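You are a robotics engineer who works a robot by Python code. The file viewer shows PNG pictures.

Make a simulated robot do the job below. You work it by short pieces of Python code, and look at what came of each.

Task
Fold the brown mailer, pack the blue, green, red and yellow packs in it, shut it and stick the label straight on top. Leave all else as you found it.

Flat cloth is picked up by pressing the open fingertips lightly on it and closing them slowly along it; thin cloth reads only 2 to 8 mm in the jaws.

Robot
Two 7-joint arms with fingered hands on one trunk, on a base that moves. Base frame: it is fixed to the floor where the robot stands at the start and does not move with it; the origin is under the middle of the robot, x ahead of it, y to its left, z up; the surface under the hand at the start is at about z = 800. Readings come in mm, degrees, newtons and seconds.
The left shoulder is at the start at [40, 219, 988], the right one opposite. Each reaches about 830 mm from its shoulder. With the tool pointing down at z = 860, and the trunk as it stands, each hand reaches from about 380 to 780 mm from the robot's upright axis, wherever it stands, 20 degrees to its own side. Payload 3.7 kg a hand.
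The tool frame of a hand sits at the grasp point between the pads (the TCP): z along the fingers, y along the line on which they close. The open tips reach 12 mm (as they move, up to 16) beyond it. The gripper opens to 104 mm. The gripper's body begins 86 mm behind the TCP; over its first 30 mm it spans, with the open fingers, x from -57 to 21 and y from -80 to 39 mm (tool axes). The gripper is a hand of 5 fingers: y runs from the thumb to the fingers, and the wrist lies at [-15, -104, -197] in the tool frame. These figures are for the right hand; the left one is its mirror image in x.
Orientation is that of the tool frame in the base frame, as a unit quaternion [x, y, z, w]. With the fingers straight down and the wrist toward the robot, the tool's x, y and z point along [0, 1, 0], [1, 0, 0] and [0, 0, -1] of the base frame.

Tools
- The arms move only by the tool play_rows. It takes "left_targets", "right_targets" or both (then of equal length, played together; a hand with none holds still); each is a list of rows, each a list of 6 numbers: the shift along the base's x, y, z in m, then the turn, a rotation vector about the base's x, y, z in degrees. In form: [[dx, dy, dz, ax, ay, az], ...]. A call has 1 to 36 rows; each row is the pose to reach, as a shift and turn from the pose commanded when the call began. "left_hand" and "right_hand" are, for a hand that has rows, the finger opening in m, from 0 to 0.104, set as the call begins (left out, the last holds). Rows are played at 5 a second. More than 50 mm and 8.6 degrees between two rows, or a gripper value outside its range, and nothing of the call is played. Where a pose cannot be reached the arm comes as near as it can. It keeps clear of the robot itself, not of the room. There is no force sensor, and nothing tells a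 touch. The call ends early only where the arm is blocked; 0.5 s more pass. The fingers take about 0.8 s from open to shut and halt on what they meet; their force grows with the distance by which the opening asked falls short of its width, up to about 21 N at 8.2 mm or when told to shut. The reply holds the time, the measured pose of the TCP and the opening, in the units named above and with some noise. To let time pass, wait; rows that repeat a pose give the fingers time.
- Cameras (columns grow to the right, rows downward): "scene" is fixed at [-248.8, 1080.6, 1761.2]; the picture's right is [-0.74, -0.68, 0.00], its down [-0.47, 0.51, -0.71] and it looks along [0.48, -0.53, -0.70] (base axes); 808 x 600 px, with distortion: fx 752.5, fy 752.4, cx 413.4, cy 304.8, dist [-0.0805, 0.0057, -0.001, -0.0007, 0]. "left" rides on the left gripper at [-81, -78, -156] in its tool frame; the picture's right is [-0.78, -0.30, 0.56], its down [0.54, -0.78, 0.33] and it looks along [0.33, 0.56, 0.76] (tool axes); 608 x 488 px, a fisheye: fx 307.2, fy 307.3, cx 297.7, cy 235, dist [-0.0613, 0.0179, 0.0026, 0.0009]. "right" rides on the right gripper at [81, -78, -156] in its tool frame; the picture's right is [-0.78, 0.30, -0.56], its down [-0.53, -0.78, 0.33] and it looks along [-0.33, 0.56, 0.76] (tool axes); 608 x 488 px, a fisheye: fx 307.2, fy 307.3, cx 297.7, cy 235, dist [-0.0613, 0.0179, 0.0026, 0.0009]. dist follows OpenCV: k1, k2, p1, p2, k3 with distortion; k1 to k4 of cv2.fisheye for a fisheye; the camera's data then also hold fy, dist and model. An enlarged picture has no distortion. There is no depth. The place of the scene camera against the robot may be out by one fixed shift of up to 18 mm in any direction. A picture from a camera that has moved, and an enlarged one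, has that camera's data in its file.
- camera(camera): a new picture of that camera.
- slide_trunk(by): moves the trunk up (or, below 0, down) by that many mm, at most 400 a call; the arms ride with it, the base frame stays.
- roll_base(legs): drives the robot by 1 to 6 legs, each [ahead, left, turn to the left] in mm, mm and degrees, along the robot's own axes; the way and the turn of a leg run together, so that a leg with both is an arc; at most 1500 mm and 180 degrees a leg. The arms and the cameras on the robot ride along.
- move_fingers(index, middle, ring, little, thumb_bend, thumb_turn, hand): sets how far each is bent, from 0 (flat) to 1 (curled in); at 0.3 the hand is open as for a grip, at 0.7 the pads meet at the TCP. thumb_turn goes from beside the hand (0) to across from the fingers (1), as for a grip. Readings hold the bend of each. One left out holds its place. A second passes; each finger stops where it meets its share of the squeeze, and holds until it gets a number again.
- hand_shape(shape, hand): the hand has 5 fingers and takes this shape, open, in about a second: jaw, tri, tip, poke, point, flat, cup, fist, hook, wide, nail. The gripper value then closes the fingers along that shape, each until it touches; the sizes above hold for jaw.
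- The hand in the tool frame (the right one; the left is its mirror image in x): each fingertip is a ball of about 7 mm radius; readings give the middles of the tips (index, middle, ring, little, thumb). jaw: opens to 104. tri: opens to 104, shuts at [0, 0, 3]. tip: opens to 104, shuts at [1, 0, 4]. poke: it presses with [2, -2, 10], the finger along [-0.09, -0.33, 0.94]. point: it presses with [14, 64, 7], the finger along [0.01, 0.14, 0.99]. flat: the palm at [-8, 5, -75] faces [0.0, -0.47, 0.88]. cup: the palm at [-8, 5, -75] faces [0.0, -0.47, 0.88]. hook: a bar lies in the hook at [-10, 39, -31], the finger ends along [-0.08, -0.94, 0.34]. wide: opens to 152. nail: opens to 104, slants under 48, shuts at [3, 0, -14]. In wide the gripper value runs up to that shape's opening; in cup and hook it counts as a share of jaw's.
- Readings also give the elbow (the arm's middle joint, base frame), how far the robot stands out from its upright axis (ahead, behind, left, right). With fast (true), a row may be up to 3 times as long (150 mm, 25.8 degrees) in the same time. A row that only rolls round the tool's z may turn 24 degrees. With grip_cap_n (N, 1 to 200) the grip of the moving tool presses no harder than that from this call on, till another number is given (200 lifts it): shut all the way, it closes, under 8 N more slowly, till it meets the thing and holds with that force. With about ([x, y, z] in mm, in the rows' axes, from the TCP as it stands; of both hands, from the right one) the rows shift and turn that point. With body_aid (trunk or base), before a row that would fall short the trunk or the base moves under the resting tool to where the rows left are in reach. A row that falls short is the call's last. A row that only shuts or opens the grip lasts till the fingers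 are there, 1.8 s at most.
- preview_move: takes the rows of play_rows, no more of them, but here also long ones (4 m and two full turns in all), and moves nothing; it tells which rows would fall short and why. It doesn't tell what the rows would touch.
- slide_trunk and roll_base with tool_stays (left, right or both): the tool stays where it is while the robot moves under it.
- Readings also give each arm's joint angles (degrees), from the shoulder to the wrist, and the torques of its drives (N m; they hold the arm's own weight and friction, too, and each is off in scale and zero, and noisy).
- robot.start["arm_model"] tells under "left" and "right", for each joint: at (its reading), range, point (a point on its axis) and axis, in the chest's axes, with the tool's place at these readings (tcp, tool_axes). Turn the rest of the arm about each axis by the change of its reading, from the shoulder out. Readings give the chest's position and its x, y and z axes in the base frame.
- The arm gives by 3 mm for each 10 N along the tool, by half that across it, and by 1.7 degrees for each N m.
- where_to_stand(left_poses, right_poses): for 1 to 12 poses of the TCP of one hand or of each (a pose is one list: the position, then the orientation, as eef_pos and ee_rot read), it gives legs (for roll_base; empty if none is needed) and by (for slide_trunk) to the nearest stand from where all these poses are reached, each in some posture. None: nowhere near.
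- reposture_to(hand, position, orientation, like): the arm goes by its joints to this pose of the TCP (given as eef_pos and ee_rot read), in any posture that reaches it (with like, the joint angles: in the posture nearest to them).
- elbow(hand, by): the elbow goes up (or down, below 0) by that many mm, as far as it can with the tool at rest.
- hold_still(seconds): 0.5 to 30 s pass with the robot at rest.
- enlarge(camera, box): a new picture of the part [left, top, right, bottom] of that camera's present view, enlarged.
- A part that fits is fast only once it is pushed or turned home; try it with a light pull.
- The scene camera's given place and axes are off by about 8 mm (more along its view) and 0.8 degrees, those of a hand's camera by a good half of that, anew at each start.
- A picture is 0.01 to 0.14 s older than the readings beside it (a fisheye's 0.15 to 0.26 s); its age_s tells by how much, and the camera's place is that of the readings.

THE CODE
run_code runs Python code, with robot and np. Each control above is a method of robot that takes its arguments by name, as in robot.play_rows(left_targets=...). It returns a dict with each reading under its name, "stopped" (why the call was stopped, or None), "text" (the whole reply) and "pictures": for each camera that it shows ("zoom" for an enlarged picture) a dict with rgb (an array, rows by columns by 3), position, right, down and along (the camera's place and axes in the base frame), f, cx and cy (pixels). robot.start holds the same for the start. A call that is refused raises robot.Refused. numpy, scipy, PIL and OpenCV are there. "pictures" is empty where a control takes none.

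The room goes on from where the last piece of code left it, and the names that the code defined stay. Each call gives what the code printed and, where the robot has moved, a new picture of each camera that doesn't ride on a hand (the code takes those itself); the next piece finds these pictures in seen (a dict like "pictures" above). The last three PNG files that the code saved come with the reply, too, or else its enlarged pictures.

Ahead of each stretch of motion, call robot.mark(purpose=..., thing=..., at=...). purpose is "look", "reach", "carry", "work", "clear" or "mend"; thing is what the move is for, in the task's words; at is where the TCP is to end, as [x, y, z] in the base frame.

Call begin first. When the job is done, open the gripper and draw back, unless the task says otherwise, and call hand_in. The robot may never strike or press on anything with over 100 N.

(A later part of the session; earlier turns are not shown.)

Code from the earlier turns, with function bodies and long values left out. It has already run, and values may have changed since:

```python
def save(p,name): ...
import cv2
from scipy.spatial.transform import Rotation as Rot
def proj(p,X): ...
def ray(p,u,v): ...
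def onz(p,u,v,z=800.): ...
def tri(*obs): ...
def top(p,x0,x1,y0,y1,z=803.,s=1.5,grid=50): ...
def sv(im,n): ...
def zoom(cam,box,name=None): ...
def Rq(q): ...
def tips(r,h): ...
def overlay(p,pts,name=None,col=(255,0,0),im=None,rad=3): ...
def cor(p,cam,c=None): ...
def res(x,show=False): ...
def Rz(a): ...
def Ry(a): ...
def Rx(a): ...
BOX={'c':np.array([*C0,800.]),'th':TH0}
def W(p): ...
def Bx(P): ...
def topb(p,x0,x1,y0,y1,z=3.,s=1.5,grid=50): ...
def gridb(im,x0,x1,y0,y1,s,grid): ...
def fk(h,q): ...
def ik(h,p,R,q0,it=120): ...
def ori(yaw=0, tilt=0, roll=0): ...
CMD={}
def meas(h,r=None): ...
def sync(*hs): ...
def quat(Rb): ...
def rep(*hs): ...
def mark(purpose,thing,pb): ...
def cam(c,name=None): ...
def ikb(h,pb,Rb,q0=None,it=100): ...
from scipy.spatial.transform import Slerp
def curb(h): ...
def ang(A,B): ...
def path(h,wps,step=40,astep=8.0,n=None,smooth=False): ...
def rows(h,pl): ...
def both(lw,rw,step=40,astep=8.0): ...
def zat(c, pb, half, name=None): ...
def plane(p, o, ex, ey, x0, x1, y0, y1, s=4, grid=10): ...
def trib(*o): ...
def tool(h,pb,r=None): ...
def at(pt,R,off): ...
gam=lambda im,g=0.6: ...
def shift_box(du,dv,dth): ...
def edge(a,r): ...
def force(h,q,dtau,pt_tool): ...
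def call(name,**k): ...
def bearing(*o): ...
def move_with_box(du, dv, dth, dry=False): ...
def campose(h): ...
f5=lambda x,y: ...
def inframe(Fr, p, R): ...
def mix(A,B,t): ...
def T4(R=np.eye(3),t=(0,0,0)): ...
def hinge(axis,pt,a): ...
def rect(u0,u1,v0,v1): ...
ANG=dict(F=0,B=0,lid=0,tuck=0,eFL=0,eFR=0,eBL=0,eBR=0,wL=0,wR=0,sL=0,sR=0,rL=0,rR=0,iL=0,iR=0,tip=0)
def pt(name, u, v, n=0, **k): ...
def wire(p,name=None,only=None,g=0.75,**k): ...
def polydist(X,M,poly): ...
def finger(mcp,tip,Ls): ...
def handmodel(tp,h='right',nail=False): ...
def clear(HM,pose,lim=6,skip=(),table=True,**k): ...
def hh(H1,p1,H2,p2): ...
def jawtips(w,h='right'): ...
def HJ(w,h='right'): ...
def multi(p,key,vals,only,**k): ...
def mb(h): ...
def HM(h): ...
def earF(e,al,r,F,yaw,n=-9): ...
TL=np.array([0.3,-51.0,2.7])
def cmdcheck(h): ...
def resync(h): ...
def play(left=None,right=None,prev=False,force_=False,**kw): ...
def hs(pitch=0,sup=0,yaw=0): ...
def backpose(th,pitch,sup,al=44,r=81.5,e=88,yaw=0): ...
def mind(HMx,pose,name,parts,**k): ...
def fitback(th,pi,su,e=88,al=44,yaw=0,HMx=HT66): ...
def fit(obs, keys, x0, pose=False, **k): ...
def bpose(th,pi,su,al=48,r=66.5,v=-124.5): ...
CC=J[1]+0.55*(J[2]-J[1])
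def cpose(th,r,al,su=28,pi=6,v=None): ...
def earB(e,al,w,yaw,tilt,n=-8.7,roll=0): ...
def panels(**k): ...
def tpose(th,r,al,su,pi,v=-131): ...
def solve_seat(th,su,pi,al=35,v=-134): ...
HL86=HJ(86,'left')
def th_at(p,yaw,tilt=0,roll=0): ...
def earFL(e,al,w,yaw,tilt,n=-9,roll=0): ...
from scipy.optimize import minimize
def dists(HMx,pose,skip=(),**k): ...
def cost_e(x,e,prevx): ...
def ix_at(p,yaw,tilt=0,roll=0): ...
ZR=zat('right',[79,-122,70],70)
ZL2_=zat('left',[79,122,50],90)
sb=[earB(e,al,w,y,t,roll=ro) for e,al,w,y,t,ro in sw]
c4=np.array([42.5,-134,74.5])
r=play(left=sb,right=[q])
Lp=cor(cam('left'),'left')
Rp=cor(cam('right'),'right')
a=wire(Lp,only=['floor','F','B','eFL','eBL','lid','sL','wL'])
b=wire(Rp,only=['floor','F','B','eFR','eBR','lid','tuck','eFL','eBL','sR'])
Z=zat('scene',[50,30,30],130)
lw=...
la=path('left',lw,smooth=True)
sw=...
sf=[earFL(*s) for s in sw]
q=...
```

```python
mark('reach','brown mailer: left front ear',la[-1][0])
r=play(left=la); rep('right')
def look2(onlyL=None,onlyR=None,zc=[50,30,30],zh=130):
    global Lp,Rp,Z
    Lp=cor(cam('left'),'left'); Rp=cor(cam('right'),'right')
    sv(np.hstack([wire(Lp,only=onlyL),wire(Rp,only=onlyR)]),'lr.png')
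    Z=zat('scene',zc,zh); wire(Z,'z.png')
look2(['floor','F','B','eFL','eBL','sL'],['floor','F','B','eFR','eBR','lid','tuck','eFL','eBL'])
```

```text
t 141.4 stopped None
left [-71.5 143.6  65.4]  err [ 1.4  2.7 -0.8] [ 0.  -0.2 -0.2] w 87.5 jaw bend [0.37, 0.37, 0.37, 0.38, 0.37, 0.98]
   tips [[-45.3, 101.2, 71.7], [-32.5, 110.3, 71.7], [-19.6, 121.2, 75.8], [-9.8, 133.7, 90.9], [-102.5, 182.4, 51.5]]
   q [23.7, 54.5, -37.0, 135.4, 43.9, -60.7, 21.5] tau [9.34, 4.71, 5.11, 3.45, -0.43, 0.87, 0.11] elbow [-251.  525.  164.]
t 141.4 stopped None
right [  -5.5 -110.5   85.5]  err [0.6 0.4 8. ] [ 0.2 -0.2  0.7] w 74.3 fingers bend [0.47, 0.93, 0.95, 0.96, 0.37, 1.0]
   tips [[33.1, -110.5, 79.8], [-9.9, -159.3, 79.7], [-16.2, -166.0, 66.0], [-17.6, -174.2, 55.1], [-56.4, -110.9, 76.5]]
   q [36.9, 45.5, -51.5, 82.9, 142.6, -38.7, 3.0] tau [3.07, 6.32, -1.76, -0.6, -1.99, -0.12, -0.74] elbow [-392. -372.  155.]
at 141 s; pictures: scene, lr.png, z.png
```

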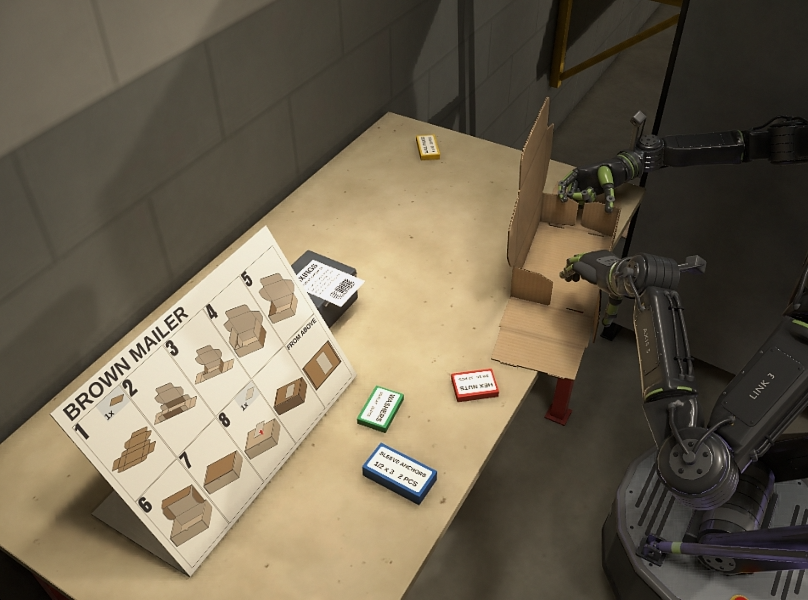

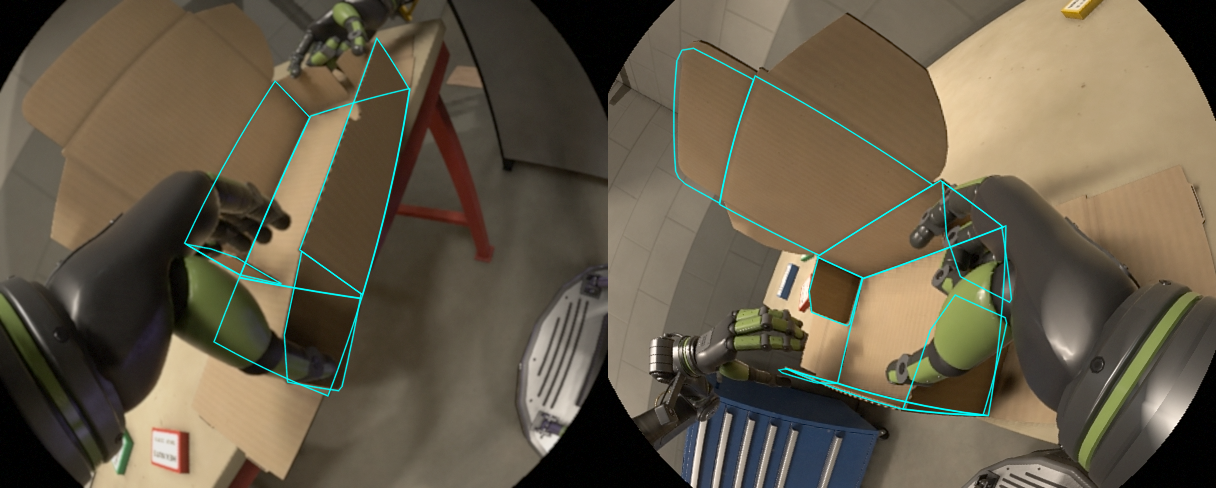

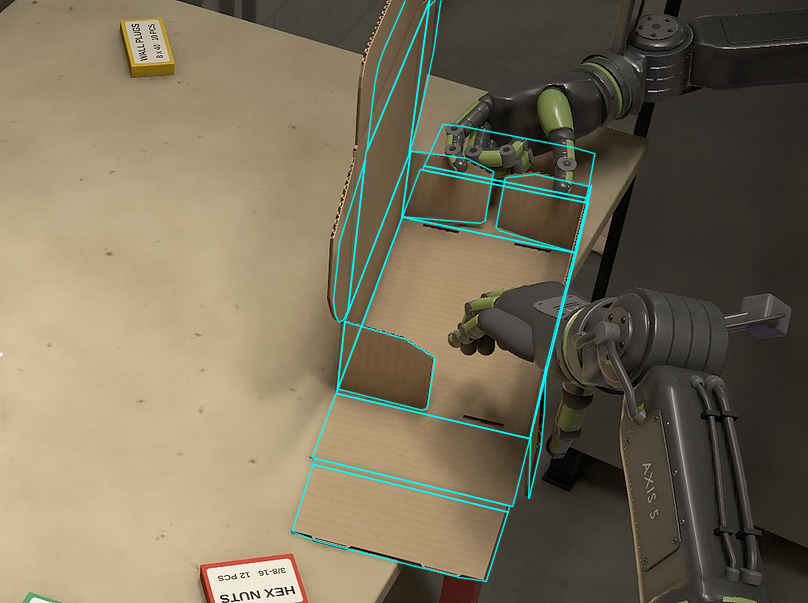

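```python
ANG.update(F=89.5,B=89)
sf=[earFL(*s) for s in sw]
mark('work','brown mailer: left front ear',sf[-1][0])
r=play(left=sf); rep('right')
ANG['eFL']=168
look2(['floor','F','B','eFL','eBL','sL'],['floor','F','B','eFR','eBR','lid','tuck','eFL','eBL'])
```

```text
t 144.8 stopped None
left [-32.2  27.8  54.4]  err [ 0.9  3.1 -0.5] [ 0.1 -0.2 -0.2] w 88.0 jaw bend [0.37, 0.37, 0.37, 0.38, 0.36, 0.98]
   tips [[-12.0, -18.1, 50.2], [1.9, -10.8, 50.0], [16.7, -2.5, 54.2], [29.8, 5.7, 69.8], [-58.0, 71.6, 51.2]]
   q [48.0, 28.4, -53.8, 111.0, 48.0, -76.7, 15.5] tau [13.71, 0.64, 5.8, 3.61, -0.16, 0.76, 0.0] elbow [-152.  385.  150.]
t 144.8 stopped None
right [  -5.1 -111.    85.4]  err [ 1.  -0.1  7.9] [ 0.3 -0.1  0.4] w 74.0 fingers bend [0.48, 0.93, 0.95, 0.96, 0.37, 1.0]
   tips [[32.6, -110.8, 79.7], [-9.7, -159.7, 79.5], [-16.1, -166.4, 65.8], [-17.5, -174.6, 54.9], [-56.1, -111.2, 76.4]]
   q [36.8, 45.5, -51.5, 82.9, 142.7, -38.6, 3.0] tau [3.58, 5.96, -1.94, -1.05, -2.02, -0.1, -0.58] elbow [-392. -372.  155.]
at 145 s; pictures: scene, lr.png, z.png
```

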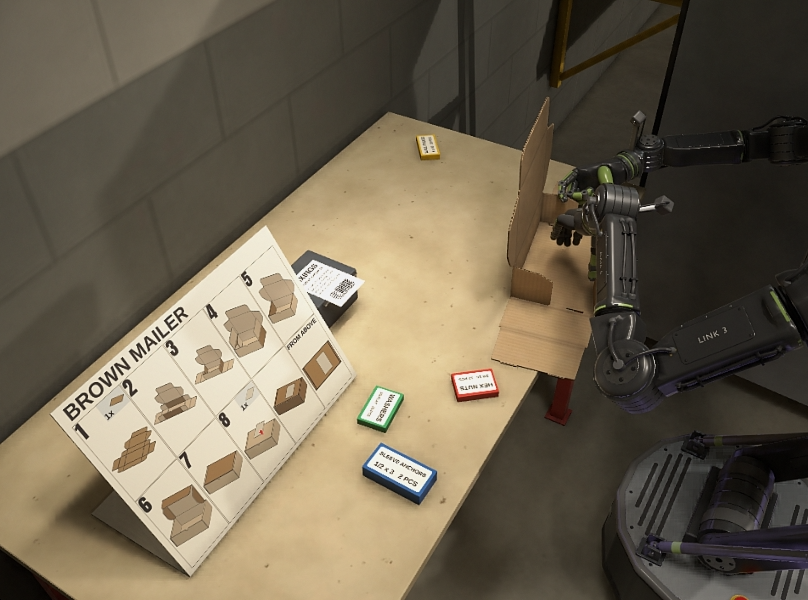

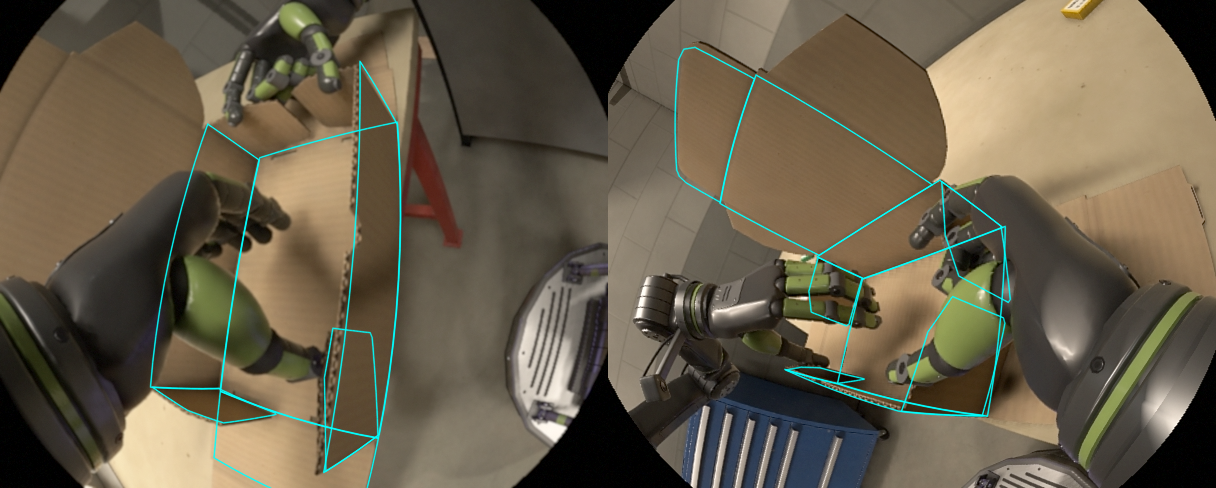

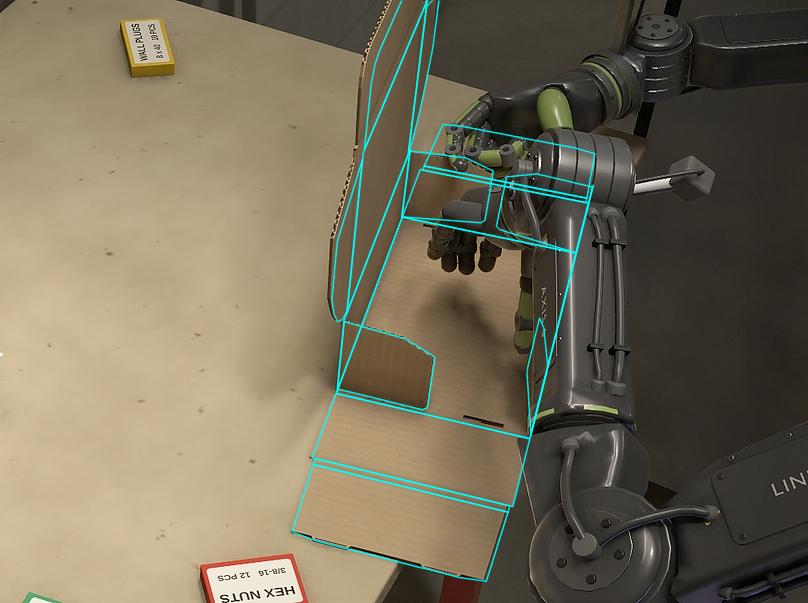

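```python
ANG.update(eFL=89)
def jt(w,h):
    t=jawtips(w,h); return t
def MID(w,h): return jawtips(w,h)[1]
def THM(w,h): return jawtips(w,h)[4]
HL70=HJ(70,'left')
q0=[32,60,-42,113,48,-45,21]
for yaw in (-45,-60,-75,-90):
    for tilt in (45,60,75):
        q=at((-58,264,-38),ori(yaw,tilt),MID(70,'left'))
        k=ikb('left',q[0],q[1],q0)
        q2=at((-20,134.5,55),ori(yaw,tilt),THM(70,'left')); k2=ikb('left',q2[0],q2[1],q0)
        print(yaw,tilt,q[0].round(),clear(HL70,q,lim=10),k[0],k[1],k[3],k[4],'|',k2[0],k2[1],k2[3],k2[4])
print(np.array(robot.start['arm_model']['left']['range']).tolist())
```

```text
-45 45 [-89. 279. -65.] ['iL-idx1 2', 'iL-idx2 2', 'iL-mid1 -8', 'iL-mid2 -7', 'iL-ring1 -4', 'iL-ring2 -4', 'iL-lit2 10'] [-36.  52.  -8. 106.   9.  25.  26.] 0.0 30 [-442.  563.  161.] | [  7.  48. -30. 125.   9. -22.  36.] 0.0 19 [-307.  515.  118.]
-45 60 [-83. 274. -72.] ['iL-mid1 1', 'iL-mid2 2', 'iL-ring1 5', 'iL-ring2 6'] [-28.  44. -15.  91.  11.  46.  21.] 0.0 38 [-439.  532.  121.] | [ -7.  38. -19. 121.  -1.  -1.  34.] 0.0 23 [-367.  489.   80.]
-45 75 [-76. 267. -78.] [] [-18.  35. -17.  74.   7.  68.  22.] 0.0 47 [-423.  486.   77.] | [-12.  29. -14. 112.  -1.  22.  27.] 0.0 32 [-402.  454.   56.]
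-60 45 [-84. 287. -65.] ['iL-idx1 1', 'iL-idx2 1', 'iL-mid1 -10', 'iL-mid2 -7', 'iL-ring1 -5', 'iL-ring2 -5', 'iL-lit2 7', 'iL-lit3 9'] [ -0.  74. -55.  96.  31.  44.  16.] 0.0 48 [-323.  591.  229.] | [ 26.  61. -51. 118.  48.  -3.   9.] 0.0 26 [-257.  547.  190.]
-60 60 [-80. 280. -72.] ['iL-idx1 8', 'iL-idx2 8', 'iL-mid1 0', 'iL-mid2 1', 'iL-ring1 6', 'iL-ring2 5'] [ -5.  61. -47.  81.  23.  61.  20.] 0.0 54 [-341.  564.  165.] | [ 14.  58. -44. 113.  33.  17.  17.] 0.0 31 [-287.  544.  163.]
-60 75 [-75. 271. -78.] [] [ -4.  45. -38.  63.  13.  80.  26.] 0.0 35 [-350.  511.  101.] | [  6.  50. -37. 104.  24.  36.  20.] 0.0 40 [-312.  523.  124.]
-75 45 [-77. 293. -65.] ['iL-idx1 -2', 'iL-idx2 -1', 'iL-mid1 -8', 'iL-mid2 -7', 'iL-ring1 -7', 'iL-ring2 -6', 'iL-lit1 8', 'iL-lit2 4', 'iL-lit3 6'] [ 23.  72. -75.  84.  14.  56.  33.] 0.0 59 [-285.  579.  230.] | [ 10.  36. -12. 108. 101. -48. -58.] 0.0 36 [-297.  465.   82.]
-75 60 [-75. 285. -72.] ['iL-idx1 4', 'iL-idx2 5', 'iL-mid1 1', 'iL-mid2 2', 'iL-ring1 5', 'iL-ring2 4'] [ 17.  61. -69.  68.  17.  75.  30.] 0.0 40 [-285.  550.  173.] | [ 44.  63. -76. 103.  27.  35.  33.] 0.0 41 [-227.  543.  221.]
-75 75 [-72. 275. -78.] [] [ 13.  45. -57.  48.  12.  94.  34.] 0.0 21 [-288.  496.  109.] | [ 32.  57. -68.  94.  28.  53.  28.] 0.0 50 [-240.  530.  181.]
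-90 45 [-69. 297. -65.] ['iL-idx1 -7', 'iL-idx2 -6', 'iL-mid1 -8', 'iL-mid2 -7', 'iL-ring1 -10', 'iL-ring2 -9', 'iL-lit1 1', 'iL-lit2 -1', 'iL-lit3 6', 'table-lit2 6'] [   1.   36.    5.   70.  118.  -92. -103.] 0.0 23 [-335.  479.   79.] | [ 17.  30. -10.  97. 107. -69. -67.] 0.0 46 [-265.  432.   77.]
-90 60 [-69. 288. -72.] ['iL-idx1 3', 'iL-idx2 4', 'iL-mid1 2', 'iL-mid2 3', 'iL-ring1 2', 'iL-ring2 3', 'iL-lit2 10', 'table-lit3 7'] [   8.   30.    6.   51.  123. -104. -112.] 0.0 11 [-309.  446.   66.] | [ 13.  20.   1.  90. 114. -78. -77.] 0.0 37 [-289.  387.   48.]
-90 75 [-69. 279. -78.] ['table-lit3 7'] [ 28.  34. -66.  19.   4. 115.  43.] 2.4 0 [-230.  432.   98.] | [ 13.  12.   9.  82. 122. -86. -85.] 0.0 29 [-298.  350.   37.]
[[-66.0, 170.0], [-23.0, 147.0], [-147.0, 147.0], [2.0, 144.0], [-164.0, 164.0], [-115.0, 115.0], [-172.0, 172.0]]
at 145 s; pictures: none, as the robot has not moved
```

```python
import matplotlib
try:
    matplotlib.use('Agg'); import matplotlib.pyplot as plt; print('mpl ok')
except Exception as e: print(e)
```

```text
Traceback (most recent call last):
  File "code99", line 1, in <module>
    import matplotlib
ModuleNotFoundError: No module named 'matplotlib'
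at 145 s; pictures: none, as the robot has not moved
```

```python
LEN=np.array([78.5,7,77.5])
def chain(a):
    c=np.radians(np.cumsum(a)); P=[np.array([125.5,1.5])]
    for L,t in zip(LEN,c): P.append(P[-1]+L*np.array([np.cos(t),np.sin(t)]))
    return np.array(P)
def segd(X,A,B):
    d=B-A; t=np.clip((X-A)@d/(d@d),0,1); return np.linalg.norm(X-A-t[:,None]*d,axis=1),t
class Flap:
    def __init__(s,kap=1.,ty=80.):
        s.a=np.zeros(3); s.p=np.zeros(3); s.k=np.array([1,kap,kap])*130/80.; s.ty=ty   # N mm / deg
    def step(s,C,names):
        a0=s.a.copy(); ear=np.array([[122.5,75.,1.5]])
        def pen(a,C):
            P=chain(a); D=np.array([segd(C[:,:2],P[i],P[i+1])[0] for i in range(3)]); return np.maximum(C[:,2]+1.5-D.min(0),0),D.argmin(0)
        def E(a):
            P=chain(a); x=np.abs(a-s.p); e=np.where(x<s.ty,.5*x*x,s.ty*(x-.5*s.ty))
            U=np.radians(1)*np.sum(s.k*(e+6*np.sqrt((a-a0)**2+.01)))+.06*(P[0,1]+P[1,1]+P[2,1]+P[3,1])/2
            U+=3*np.sum(pen(a,C)[0]**2)+5*max(a[0]-90,0)**2+5*min(a[0],0)**2+3*min(P[3,1]-2.5,0)**2
            d=segd(ear[:,:2],P[2],P[3])[0][0]; U+=3*max(3-d,0)**2
            return U
        s.a=minimize(E,a0,method='Nelder-Mead',options={'xatol':.05,'fatol':1e-3,'initial_simplex':np.vstack([a0,a0+.7*np.eye(3)])}).x
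        x=s.a-s.p; s.p+=np.sign(x)*np.maximum(abs(x)-s.ty,0)
        pe,seg=pen(s.a,C); P=chain(s.a); out={}
        for j in np.where(pe>0.005)[0]:
            out[names[j]+':'+'sri'[seg[j]]]=(round(segd(C[j:j+1,:2],P[seg[j]],P[seg[j]+1])[1][0]*LEN[seg[j]]),round(6*pe[j],1))
        return out
def simulate(seq,h='left',kap=1.,name=None,sub=8,pr=True,F=None,cols=6):
    F=F or Flap(kap); sg=1 if h=='left' else -1; ims=[]
    for i in range(1,len(seq)):
        (p0,R0,w0),(p1,R1,w1)=seq[i-1],seq[i]; sl=Slerp([0,1],Rot.from_matrix([R0,R1]))
        ns=max(sub,int(np.linalg.norm(p1-p0)/2))
        for t in np.arange(1,ns+1)/ns:
            n,A=HJ(w0+(w1-w0)*t,h); X=p0+(p1-p0)*t+A[:,:3]@sl(t).as_matrix().T
            ex=np.maximum(abs(X[:,0])-77,0); ok=(ex<A[:,3]-1)&(n!='cam')
            C=np.c_[sg*X[ok,1],X[ok,2],np.sqrt(A[ok,3]**2-ex[ok]**2)]; o=F.step(C,n[ok])
        P=chain(F.a)
        if pr: print(i,F.a.round(),'dir %.0f'%F.a.sum(),'tip',P[3].round(),o)
        if name:
            im=np.full((300,330,3),255,np.uint8); f=lambda x:(int((x[0]-10)*1.0),int(220-x[1]*1.0))
            for c in C: cv2.circle(im,f(c),int(c[2]),(150,200,150),-1)
            cv2.polylines(im,[np.array([f(x) for x in [(0,1.5),*P]])],False,(150,80,0),2); cv2.line(im,f((122.5,4)),f((122.5,76)),(0,0,255),2)
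            cv2.putText(im,str(i),(5,15),0,.5,(0,0,0)); ims.append(im)
    if name:
        ims+=[np.full_like(ims[0],255)]*(-len(ims)%cols); sv(np.vstack([np.hstack(ims[i:i+cols]) for i in range(0,len(ims),cols)]),name)
    return F
def fm(p,yaw,tilt,w,h='left'): return (*at(p,ori(yaw,tilt),MID(w,h)),w)
def tm(p,yaw,tilt,w,h='left'): return (*at(p,ori(yaw,tilt),THM(w,h)),w)
seq=[fm((-58,262,-34),-75,68,70),fm((-58,260,0),-75,68,70),fm((-55,252,35),-75,68,70),fm((-50,238,68),-76,68,70),fm((-44,214,96),-78,68,70),fm((-38,184,116),-80,68,70),fm((-32,150,127),-83,68,70),fm((-26,120,131),-86,66,70),
     tm((-18,136,55),-90,60,70),tm((-18,135,58),-90,45,70),tm((-18,135,58),-90,30,70),tm((-18,135,56),-90,18,70),tm((-18,136,52),-90,10,58),tm((-18,136,46),-90,4,45),tm((-18,136,34),-90,0,45),tm((-18,135,34),-90,0,25),tm((-18,134.5,34),-90,0,10)]
F=simulate(seq,name='sim.png')
```

```text
1 [8. 3. 3.] dir 14 tip [285.  32.] {'mid1:i': (78, np.float64(0.3))}
2 [18.  7.  6.] dir 30 tip [273.  68.] {'idx2:i': (54, np.float64(0.4))}
3 [29. 11. 10.] dir 50 tip [250. 102.] {'idx2:i': (57, np.float64(0.5))}
4 [42. 15. 12.] dir 69 tip [216. 132.] {'idx3:i': (43, np.float64(0.7))}
5 [52. 22. 19.] dir 93 tip [172. 147.] {'idx3:i': (46, np.float64(0.9))}
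6 [56. 34. 30.] dir 120 tip [131. 141.] {'idx3:i': (57, np.float64(1.0))}
7 [69. 33. 30.] dir 132 tip [101. 140.] {'idx3:i': (59, np.float64(0.7)), 'th3:s': (59, np.float64(1.0))}
8 [88. 26. 24.] dir 138 tip [ 68. 139.] {'mid3:i': (53, np.float64(0.5)), 'th3:s': (54, np.float64(1.5))}
9 [89. 35. 31.] dir 155 tip [ 52. 118.] {'mid3:i': (57, np.float64(1.0)), 'th3:s': (57, np.float64(0.7))}
10 [89. 45. 41.] dir 174 tip [45. 93.] {'mid3:i': (62, np.float64(1.2)), 'th3:s': (57, np.float64(0.9))}
11 [89. 53. 48.] dir 190 tip [45. 71.] {'mid3:i': (67, np.float64(1.3)), 'th3:s': (55, np.float64(1.1))}
12 [88. 61. 57.] dir 207 tip [53. 49.] {'mid3:i': (61, np.float64(1.7)), 'th3:s': (51, np.float64(1.4))}
13 [87. 70. 66.] dir 224 tip [67. 29.] {'idx3:i': (57, np.float64(0.1)), 'mid3:i': (57, np.float64(1.9)), 'th3:s': (45, np.float64(2.6))}
14 [86. 75. 72.] dir 233 tip [77. 21.] {'idx3:i': (68, np.float64(0.1)), 'mid3:i': (68, np.float64(1.7)), 'th3:s': (33, np.float64(3.1))}
15 [88. 84. 78.] dir 250 tip [95.  8.] {'idx3:i': (54, np.float64(1.1)), 'mid3:i': (54, np.float64(1.6)), 'th3:s': (33, np.float64(3.6))}
16 [89. 94. 84.] dir 267 tip [116.   2.] {'idx3:i': (47, np.float64(1.6)), 'mid3:i': (47, np.float64(1.7)), 'th3:s': (33, np.float64(2.8))}
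at 145 s; pictures: sim.png
```

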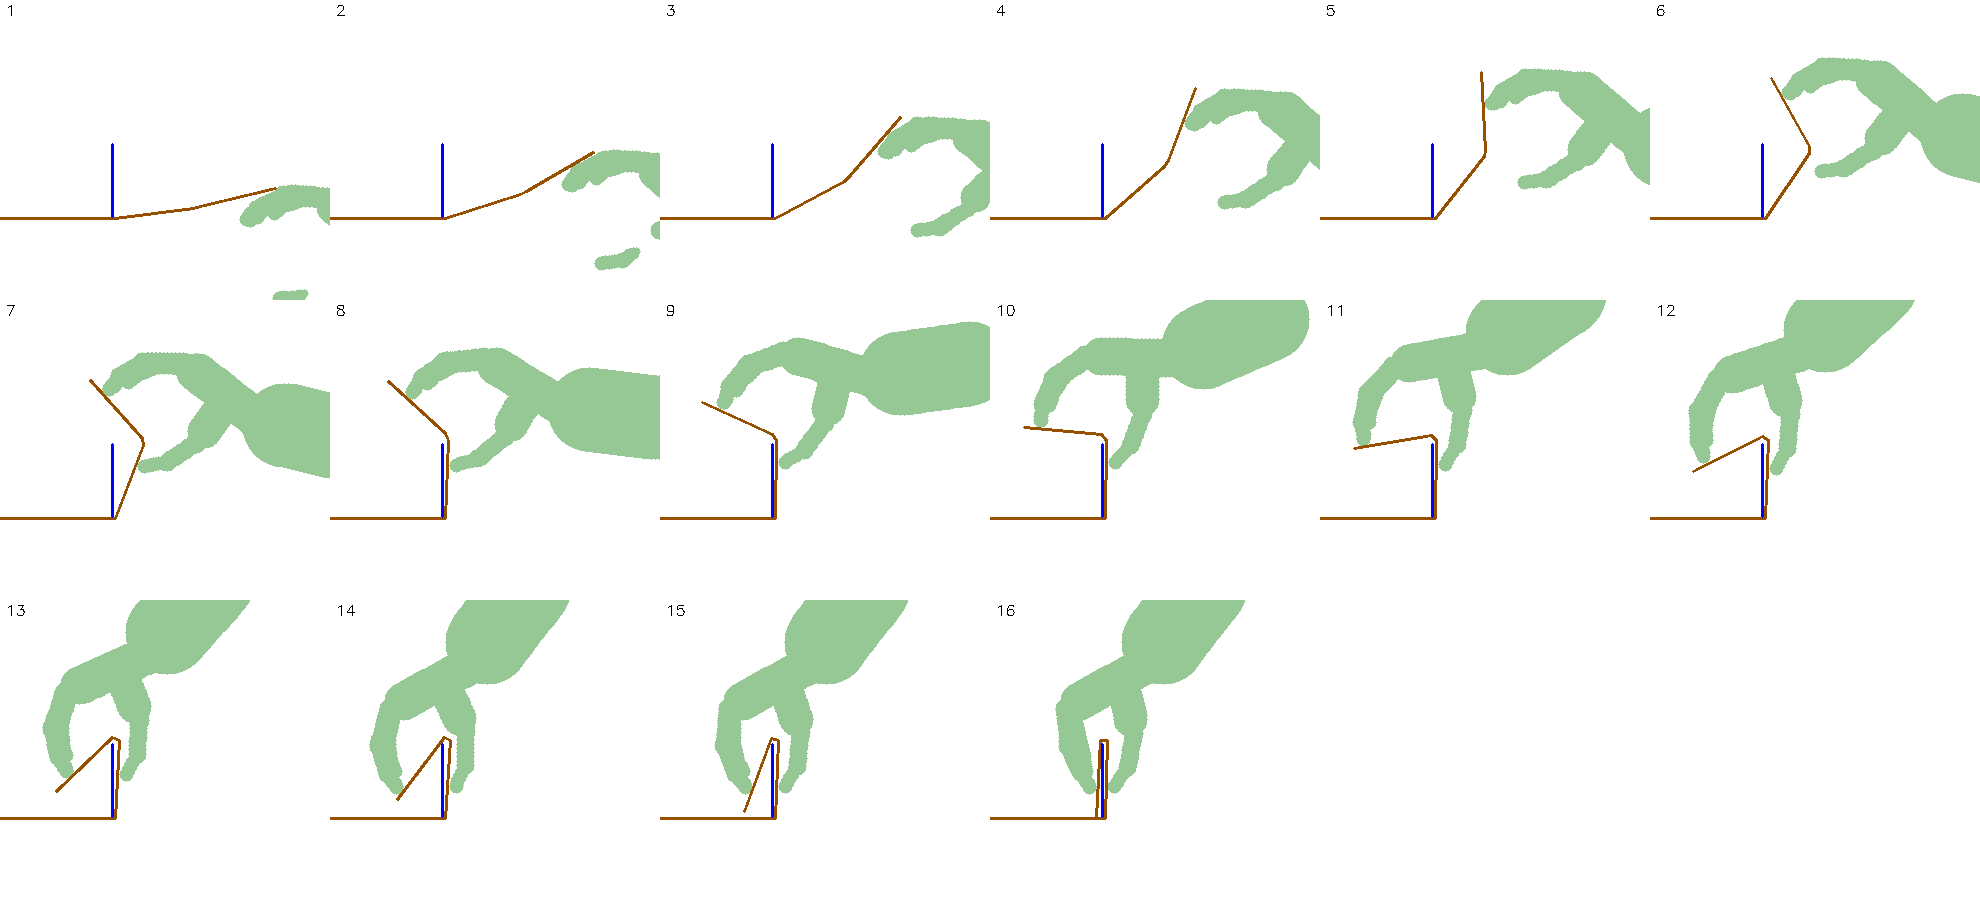

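```python
OW=58
seq1=[fm((-60,262,-36),-72,68,OW),fm((-59,261,0),-72,68,OW),fm((-56,253,36),-73,68,OW),fm((-51,239,70),-75,68,OW),fm((-45,215,98),-77,68,OW),fm((-38,185,116),-80,68,OW),fm((-31,152,125),-83,68,OW),fm((-24,124,128),-86,66,OW),
     tm((-17,137,61),-89,59,OW)]
seq2=[tm((-17,136,61),-90,45,OW),tm((-17,136,60),-90,30,OW),tm((-17,136,58),-90,18,OW),tm((-17,136,54),-90,8,OW)]
for kap in (0.55,1,1.8):
    print('kap',kap); F=simulate(seq1+seq2,kap=kap)
HL58=HJ(OW,'left')
for p,R,w in seq1+seq2: 
    k=ikb('left',p,R,q0); q0=k[0]; print(p.round(),clear(HL58,(p,R),lim=12,skip=('sL','rL','iL')),k[0],k[1],k[3])
```

```text
kap 0.55
1 [4. 8. 7.] dir 19 tip [284.  34.] {'mid1:i': (78, np.float64(0.2))}
2 [14. 13. 11.] dir 38 tip [269.  71.] {'idx2:i': (55, np.float64(0.3))}
3 [20. 22. 19.] dir 61 tip [242. 100.] {'idx2:i': (63, np.float64(0.3)), 'idx3:i': (48, np.float64(0.1))}
4 [26. 32. 28.] dir 86 tip [205. 120.] {'idx3:i': (57, np.float64(0.5))}
5 [27. 43. 39.] dir 109 tip [173. 117.] {'idx3:i': (74, np.float64(0.5))}
6 [53. 35. 33.] dir 121 tip [133. 138.] {'idx3:i': (58, np.float64(0.4)), 'th3:s': (77, np.float64(0.8))}
7 [72. 29. 27.] dir 128 tip [100. 144.] {'idx3:i': (51, np.float64(0.3)), 'th3:s': (66, np.float64(1.4))}
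8 [87. 27. 24.] dir 138 tip [ 69. 138.] {'mid3:i': (45, np.float64(0.3)), 'th3:s': (60, np.float64(1.8))}
9 [88. 37. 32.] dir 157 tip [ 52. 116.] {'mid3:i': (47, np.float64(0.6)), 'th3:s': (60, np.float64(1.4))}
10 [88. 47. 42.] dir 178 tip [46. 88.] {'mid3:i': (51, np.float64(0.8)), 'th3:s': (59, np.float64(1.5))}
11 [88. 56. 50.] dir 193 tip [47. 66.] {'mid3:i': (56, np.float64(0.8)), 'th3:s': (57, np.float64(1.8))}
12 [88. 62. 57.] dir 207 tip [53. 48.] {'mid3:i': (62, np.float64(0.9)), 'th3:s': (53, np.float64(2.0))}
kap 1
1 [9. 4. 3.] dir 15 tip [285.  35.] {'mid1:i': (78, np.float64(0.3))}
2 [18.  7.  7.] dir 32 tip [272.  70.] {'idx2:i': (61, np.float64(0.4))}
3 [29. 12. 10.] dir 51 tip [248. 104.] {'idx2:i': (58, np.float64(0.5))}
4 [41. 16. 13.] dir 70 tip [215. 132.] {'idx3:i': (45, np.float64(0.7))}
5 [51. 22. 19.] dir 93 tip [173. 147.] {'idx3:i': (46, np.float64(0.8))}
6 [57. 33. 29.] dir 118 tip [132. 142.] {'idx3:i': (54, np.float64(1.1))}
7 [72. 29. 27.] dir 128 tip [100. 144.] {'idx3:i': (51, np.float64(0.6)), 'th3:s': (66, np.float64(0.9))}
8 [87. 27. 24.] dir 138 tip [ 69. 138.] {'mid3:i': (45, np.float64(0.7)), 'th3:s': (60, np.float64(1.2))}
9 [88. 37. 32.] dir 157 tip [ 52. 116.] {'mid3:i': (47, np.float64(1.3)), 'th3:s': (60, np.float64(0.6))}
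10 [88. 47. 42.] dir 177 tip [46. 88.] {'mid3:i': (51, np.float64(1.6)), 'th3:s': (59, np.float64(0.8))}
11 [88. 55. 50.] dir 193 tip [47. 66.] {'mid3:i': (56, np.float64(1.6)), 'th3:s': (57, np.float64(1.2))}
12 [88. 62. 57.] dir 207 tip [53. 48.] {'mid3:i': (62, np.float64(1.7)), 'th3:s': (53, np.float64(1.6))}
kap 1.8
1 [11.  1.  1.] dir 13 tip [285.  36.] {'mid1:i': (78, np.float64(0.2))}
2 [22.  4.  3.] dir 28 tip [273.  70.] {'idx2:i': (65, np.float64(0.2))}
3 [34.  6.  5.] dir 45 tip [251. 104.] {'idx2:i': (57, np.float64(0.5))}
4 [46.  8.  7.] dir 62 tip [220. 132.] {'idx3:i': (43, np.float64(0.8))}
5 [60. 10.  9.] dir 79 tip [181. 153.] {'idx3:i': (42, np.float64(0.9))}
6 [74. 13. 11.] dir 97 tip [137. 161.] {'idx3:i': (41, np.float64(1.1))}
7 [85. 15. 12.] dir 112 tip [102. 158.] {'idx3:i': (42, np.float64(1.1))}
8 [90. 24. 20.] dir 134 tip [ 69. 142.] {'mid3:i': (43, np.float64(1.7))}
9 [90. 35. 30.] dir 156 tip [ 51. 118.] {'mid3:i': (45, np.float64(2.3))}
10 [90. 46. 41.] dir 177 tip [43. 89.] {'mid3:i': (49, np.float64(2.8))}
11 [90. 54. 50.] dir 194 tip [45. 66.] {'idx3:i': (53, np.float64(0.1)), 'mid3:i': (54, np.float64(2.9))}
12 [88. 61. 57.] dir 207 tip [53. 49.] {'idx3:i': (61, np.float64(0.1)), 'mid3:i': (62, np.float64(2.9)), 'th3:s': (53, np.float64(0.9))}
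[-76. 275. -68.] [] [ 11.  55. -61.  65.  17.  80.  29.] 0.0 35
[-75. 274. -32.] [] [  6.  60. -53.  75.  16.  75.  31.] 0.0 40
[-72. 266.   4.] [] [  4.  64. -49.  83.  16.  70.  33.] 0.0 45
[-66. 253.  38.] [] [  5.  67. -47.  89.  16.  66.  36.] 0.0 49
[-60. 229.  66.] [] [  8.  68. -46.  94.  14.  62.  40.] 0.0 50
[-52. 200.  84.] [] [ 13.  65. -46.  96.  10.  58.  46.] 0.0 48
[-44. 168.  93.] [] [ 19.  61. -47.  95.   5.  55.  51.] 0.0 49
[-36. 141.  97.] [] [ 25.  58. -50.  94.  -0.  53.  57.] 0.0 50
[-17. 120.  94.] ['eFL-th3 5'] [ 35.  55. -56.  91.  -9.  50.  67.] 0.0 53
[-17. 112.  89.] ['eFL-th3 4'] [ 47.  58. -66.  97. -22.  41.  83.] 0.0 47
[-17. 105.  81.] ['eFL-th3 4'] [ 64.  59. -81. 101. -41.  35. 105.] 0.0 43
[-17. 102.  72.] ['eFL-th3 4'] [ 76.  55. -92. 103. -58.  36. 125.] 0.0 41
[-17. 100.  62.] ['eFL-th3 4'] [ 81.  51. -95. 103. -71.  41. 141.] 0.0 31
at 145 s; pictures: none, as the robot has not moved
```

```python
seq1=[fm((-60,262,-36),-72,68,OW),fm((-59,260,0),-72,68,OW),fm((-56,251,33),-73,68,OW),fm((-51,236,64),-75,68,OW),fm((-45,212,91),-77,68,OW),fm((-38,182,111),-80,68,OW),fm((-31,151,123),-83,68,OW),fm((-24,124,128),-86,66,OW),
     tm((-17,137,61),-89,59,OW)]
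rel=[earFL(150,57,58,-64,0),earFL(125,57,68,-68,2),earFL(100,57,88,-68,6)]
l1=path('left',rel,smooth=True)
sv_=CMD['left']; CMD['left']=(W(l1[-1][0]),Rz(BOX['th'])@l1[-1][1])
lw=[((-35,170,115),ori(-66,22)),((-62,275,70),ori(-66,46)),fm((-72,314,5),-69,63,OW)[:2],fm((-68,300,-36),-72,68,OW)[:2],seq1[0][:2]]
l2=path('left',lw,smooth=True); CMD['left']=sv_
for q in l1: print(q[0].round(),clear(HL86,q,lim=10))
for q in l2: print(q[0].round(),clear(HL58,q,lim=14),clear(HL86,q,lim=5))
play(left=l1+l2,prev=True)
```

```text
[-18.  35.  64.] []
[-8. 56. 78.] []
[-4. 75. 97.] ['eFL-th3 7']
[-15. 108. 108.] [] []
[-26. 141. 114.] [] []
[-36. 173. 115.] [] []
[-44. 206. 109.] [] []
[-52. 238.  95.] [] []
[-59. 267.  77.] [] []
[-68. 289.  56.] [] []
[-79. 311.  27.] [] []
[-88. 326.  -7.] [] []
[-89. 326. -42.] [] []
[-83. 311. -68.] [] []
[-76. 275. -68.] ['iL-idx1 6', 'iL-idx2 7', 'iL-mid1 1', 'iL-mid2 2', 'iL-ring1 4', 'iL-ring2 4', 'iL-ring3 13'] ['iL-idx1 4', 'iL-idx2 3', 'iL-mid1 -2', 'iL-mid2 -3', 'iL-ring1 3', 'iL-ring2 -2', 'iL-ring3 3', 'iL-lit2 4', 'iL-lit3 5']
every row is in reach
left fingertips at the last pose, as now bent (base frame): [[110.0, 243.0, 777.0], [122.0, 254.0, 777.0], [132.0, 268.0, 779.0], [135.0, 289.0, 784.0], [88.0, 276.0, 683.0]]
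at 145 s; pictures: scene
```

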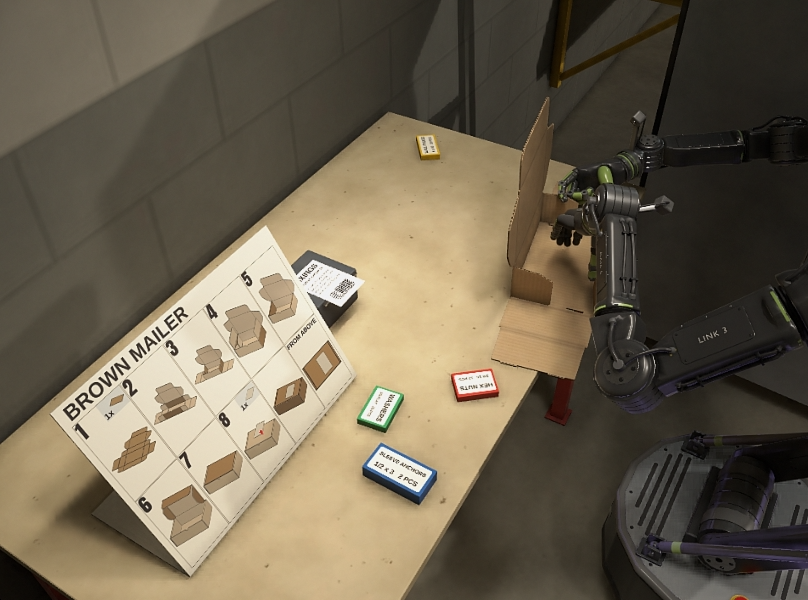

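```python
d=THM(OW,'left')-TL
l1b=[(p-R@d,R) for p,R in l1]
sv_=CMD['left']; CMD['left']=(W(l1b[-1][0]),Rz(BOX['th'])@l1b[-1][1])
lw=[((-35,170,115),ori(-66,22)),((-62,275,70),ori(-66,46)),fm((-72,314,3),-69,63,OW)[:2],fm((-68,300,-38),-72,68,OW)[:2],fm((-60,262,-40),-72,68,OW)[:2]]
l2=path('left',lw,smooth=True); CMD['left']=sv_
mark('reach','brown mailer: left side wall',l2[-1][0])
r=play(left=l1b+l2,lh=OW); rep('right')
look2(['floor','F','B','eFL','eBL','sL','iL'],['floor','F','B','eFR','eBR','lid','tuck','eFL','eBL'],zc=[0,130,30])
```

```text
t 148.6 stopped None
left [-74.6 276.3 -72.4]  err [ 1.1  1.4 -0.5] [-0.  -0.2  0.3] w 57.4 jaw bend [0.48, 0.48, 0.48, 0.48, 0.48, 1.0]
   tips [[-75.0, 258.4, -40.0], [-58.6, 263.7, -41.0], [-44.6, 271.8, -38.1], [-32.7, 285.5, -35.0], [-77.8, 286.8, -108.2]]
   q [-7.1, 26.7, 7.9, 63.9, 139.0, -87.6, -118.3] tau [4.59, 7.46, 3.25, 4.89, 0.91, -0.47, 0.08] elbow [-382.  445.   50.]
t 148.6 stopped None
right [  -5.8 -110.6   85.5]  err [0.3 0.3 8. ] [0.2 0.  0.4] w 74.1 fingers bend [0.47, 0.93, 0.95, 0.96, 0.37, 1.0]
   tips [[32.4, -111.0, 79.7], [-10.4, -159.3, 79.7], [-16.9, -166.0, 66.0], [-18.3, -174.2, 55.1], [-56.8, -110.8, 76.7]]
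   q [36.9, 45.6, -51.6, 83.0, 142.6, -38.6, 3.2] tau [3.45, 5.4, -2.09, -0.59, -1.86, -0.27, -0.75] elbow [-391. -370.  153.]
at 149 s; pictures: scene, lr.png, z.png
```

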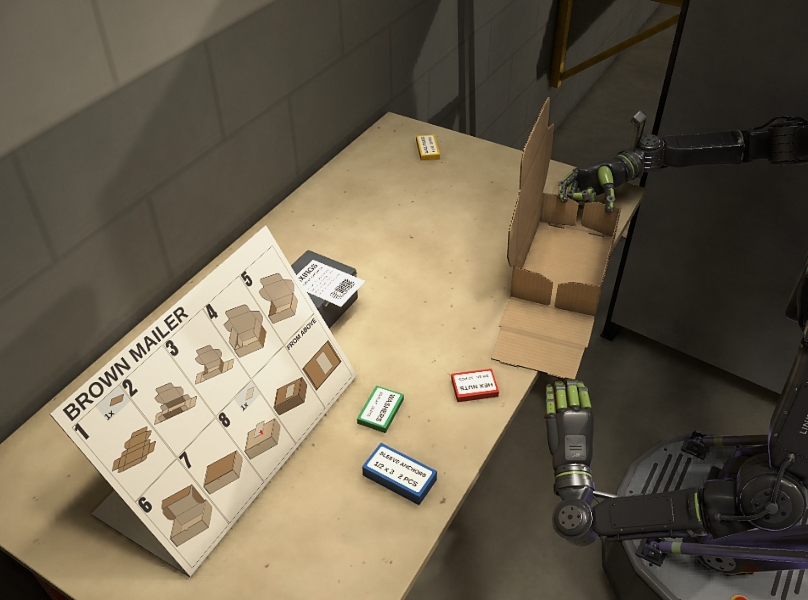

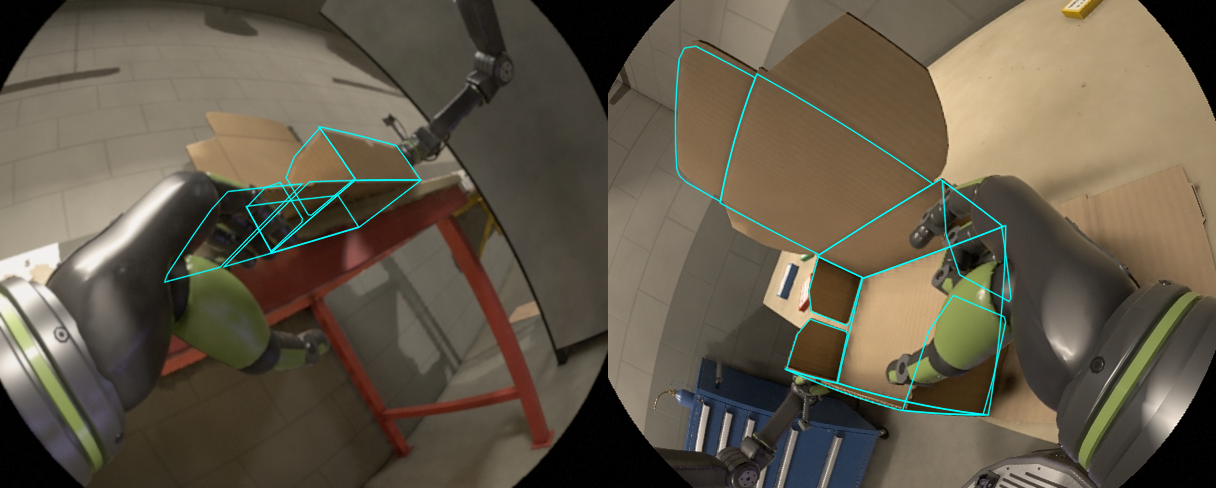

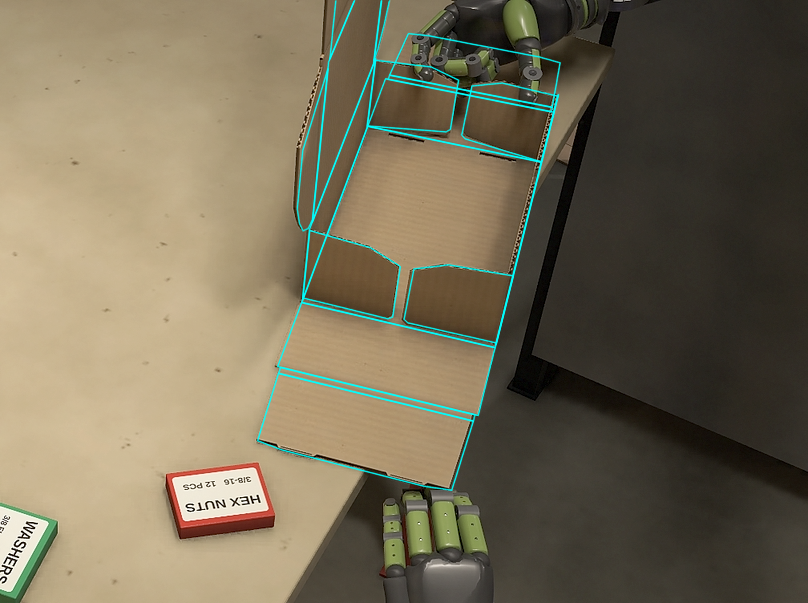

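```python
full=path('left',[q[:2] for q in seq1[1:]+seq2],step=22,astep=5,smooth=True); print(len(full))
play(left=full,prev=True)
la=path('left',[q[:2] for q in seq1[1:7]],step=22,astep=5,smooth=True)
mark('work','brown mailer: left side wall',la[-1][0])
r=play(left=la); rep('right')
ANG.update(sL=72,rL=29,iL=27)
look2(['floor','F','B','eFL','eBL','sL','iL'],['floor','F','B','eFR','eBR','lid','tuck','eFL','eBL','sL','iL'],zc=[0,100,60])
```

```text
26
every row is in reach
left fingertips at the last pose, as now bent (base frame): [[231.0, 91.0, 863.0], [247.0, 97.0, 863.0], [261.0, 103.0, 867.0], [274.0, 112.0, 876.0], [208.0, 160.0, 853.0]]
t 151.3 stopped None
left [-44.1 169.3  91.9]  err [-0.1  2.6  0.8] [-0.  -0.3 -0.1] w 56.5 jaw bend [0.49, 0.48, 0.48, 0.48, 0.48, 1.0]
   tips [[-47.9, 152.2, 123.3], [-31.0, 153.7, 123.4], [-15.6, 158.9, 126.3], [-1.7, 170.1, 128.8], [-45.0, 180.3, 56.1]]
   q [0.3, 31.2, -0.4, 95.1, 135.8, -67.4, -91.6] tau [7.92, 4.94, 3.55, 6.0, 1.08, 0.11, 0.02] elbow [-341.  459.   63.]
t 151.3 stopped None
right [  -4.8 -111.9   85.3]  err [ 1.3 -1.   7.8] [-0.1 -0.1  0.5] w 75.1 fingers bend [0.47, 0.93, 0.95, 0.96, 0.37, 1.0]
   tips [[33.4, -112.2, 79.7], [-9.4, -160.6, 79.7], [-15.8, -167.4, 66.0], [-17.2, -175.6, 55.2], [-56.9, -112.2, 75.0]]
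   q [36.9, 45.6, -51.5, 82.8, 142.6, -38.8, 3.0] tau [3.36, 4.79, -2.72, -0.41, -1.84, -0.49, -0.66] elbow [-389. -369.  157.]
at 151 s; pictures: scene, lr.png, z.png
```

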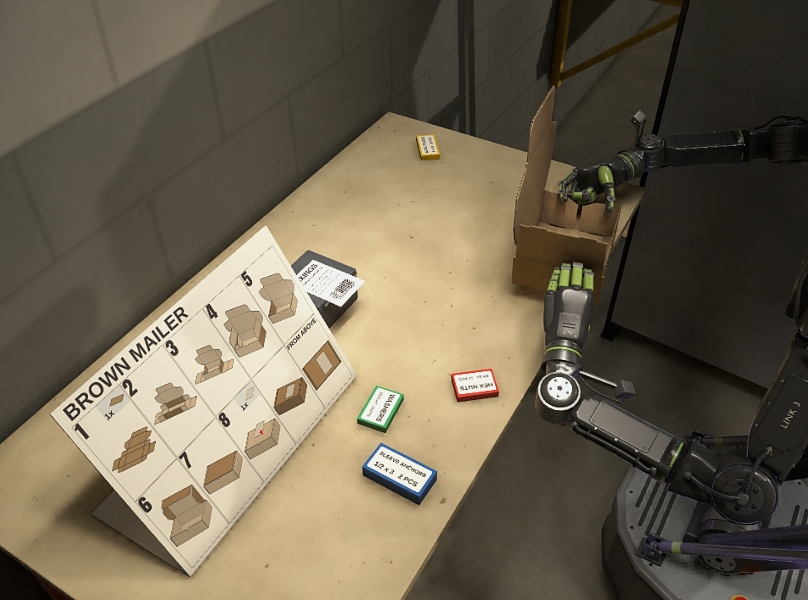

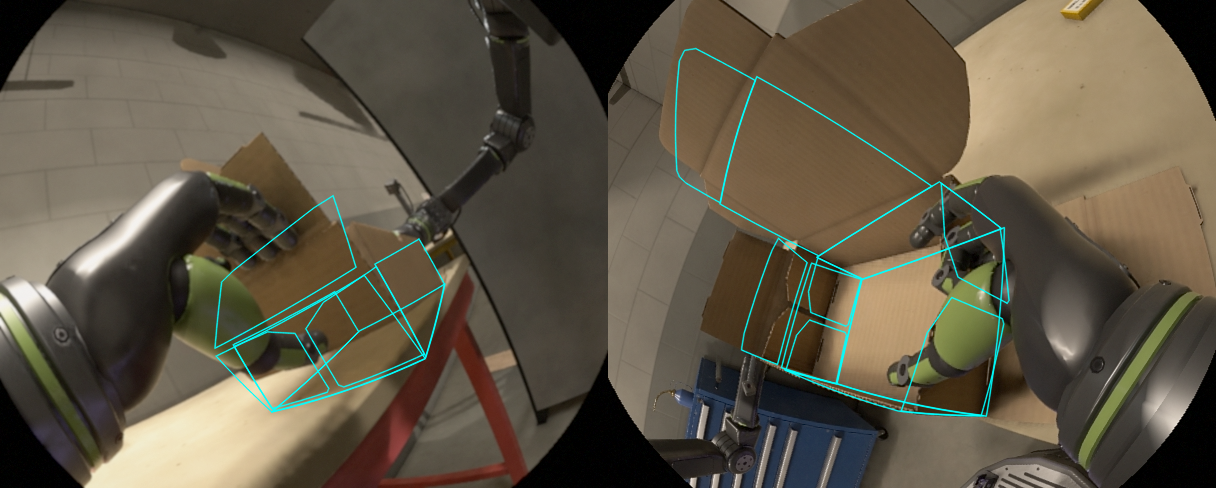

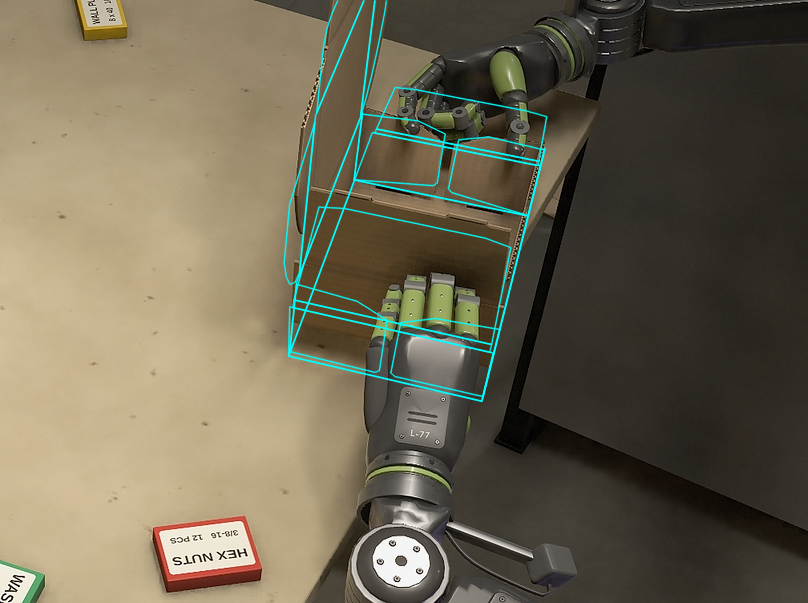

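```python
ZA=zat('scene',[0,-122,60],55,'a.png')
sv(gam(Lp['rgb'],0.6),'l.png'); sv(gam(Rp['rgb'],0.6),'r.png')
sv(np.hstack([gam(zat('left',[-40,130,60],130)['rgb'],0.6),gam(zat('right',[0,125,70],110)['rgb'],0.6)]),'b.png')
Z=zat('scene',[0,60,60],110); sv(gam(Z['rgb'],0.7),'c.png')
sv(gam(ZA['rgb'],0.7),'a.png')
```

```text
at 151 s; pictures: b.png, c.png, a.png
```

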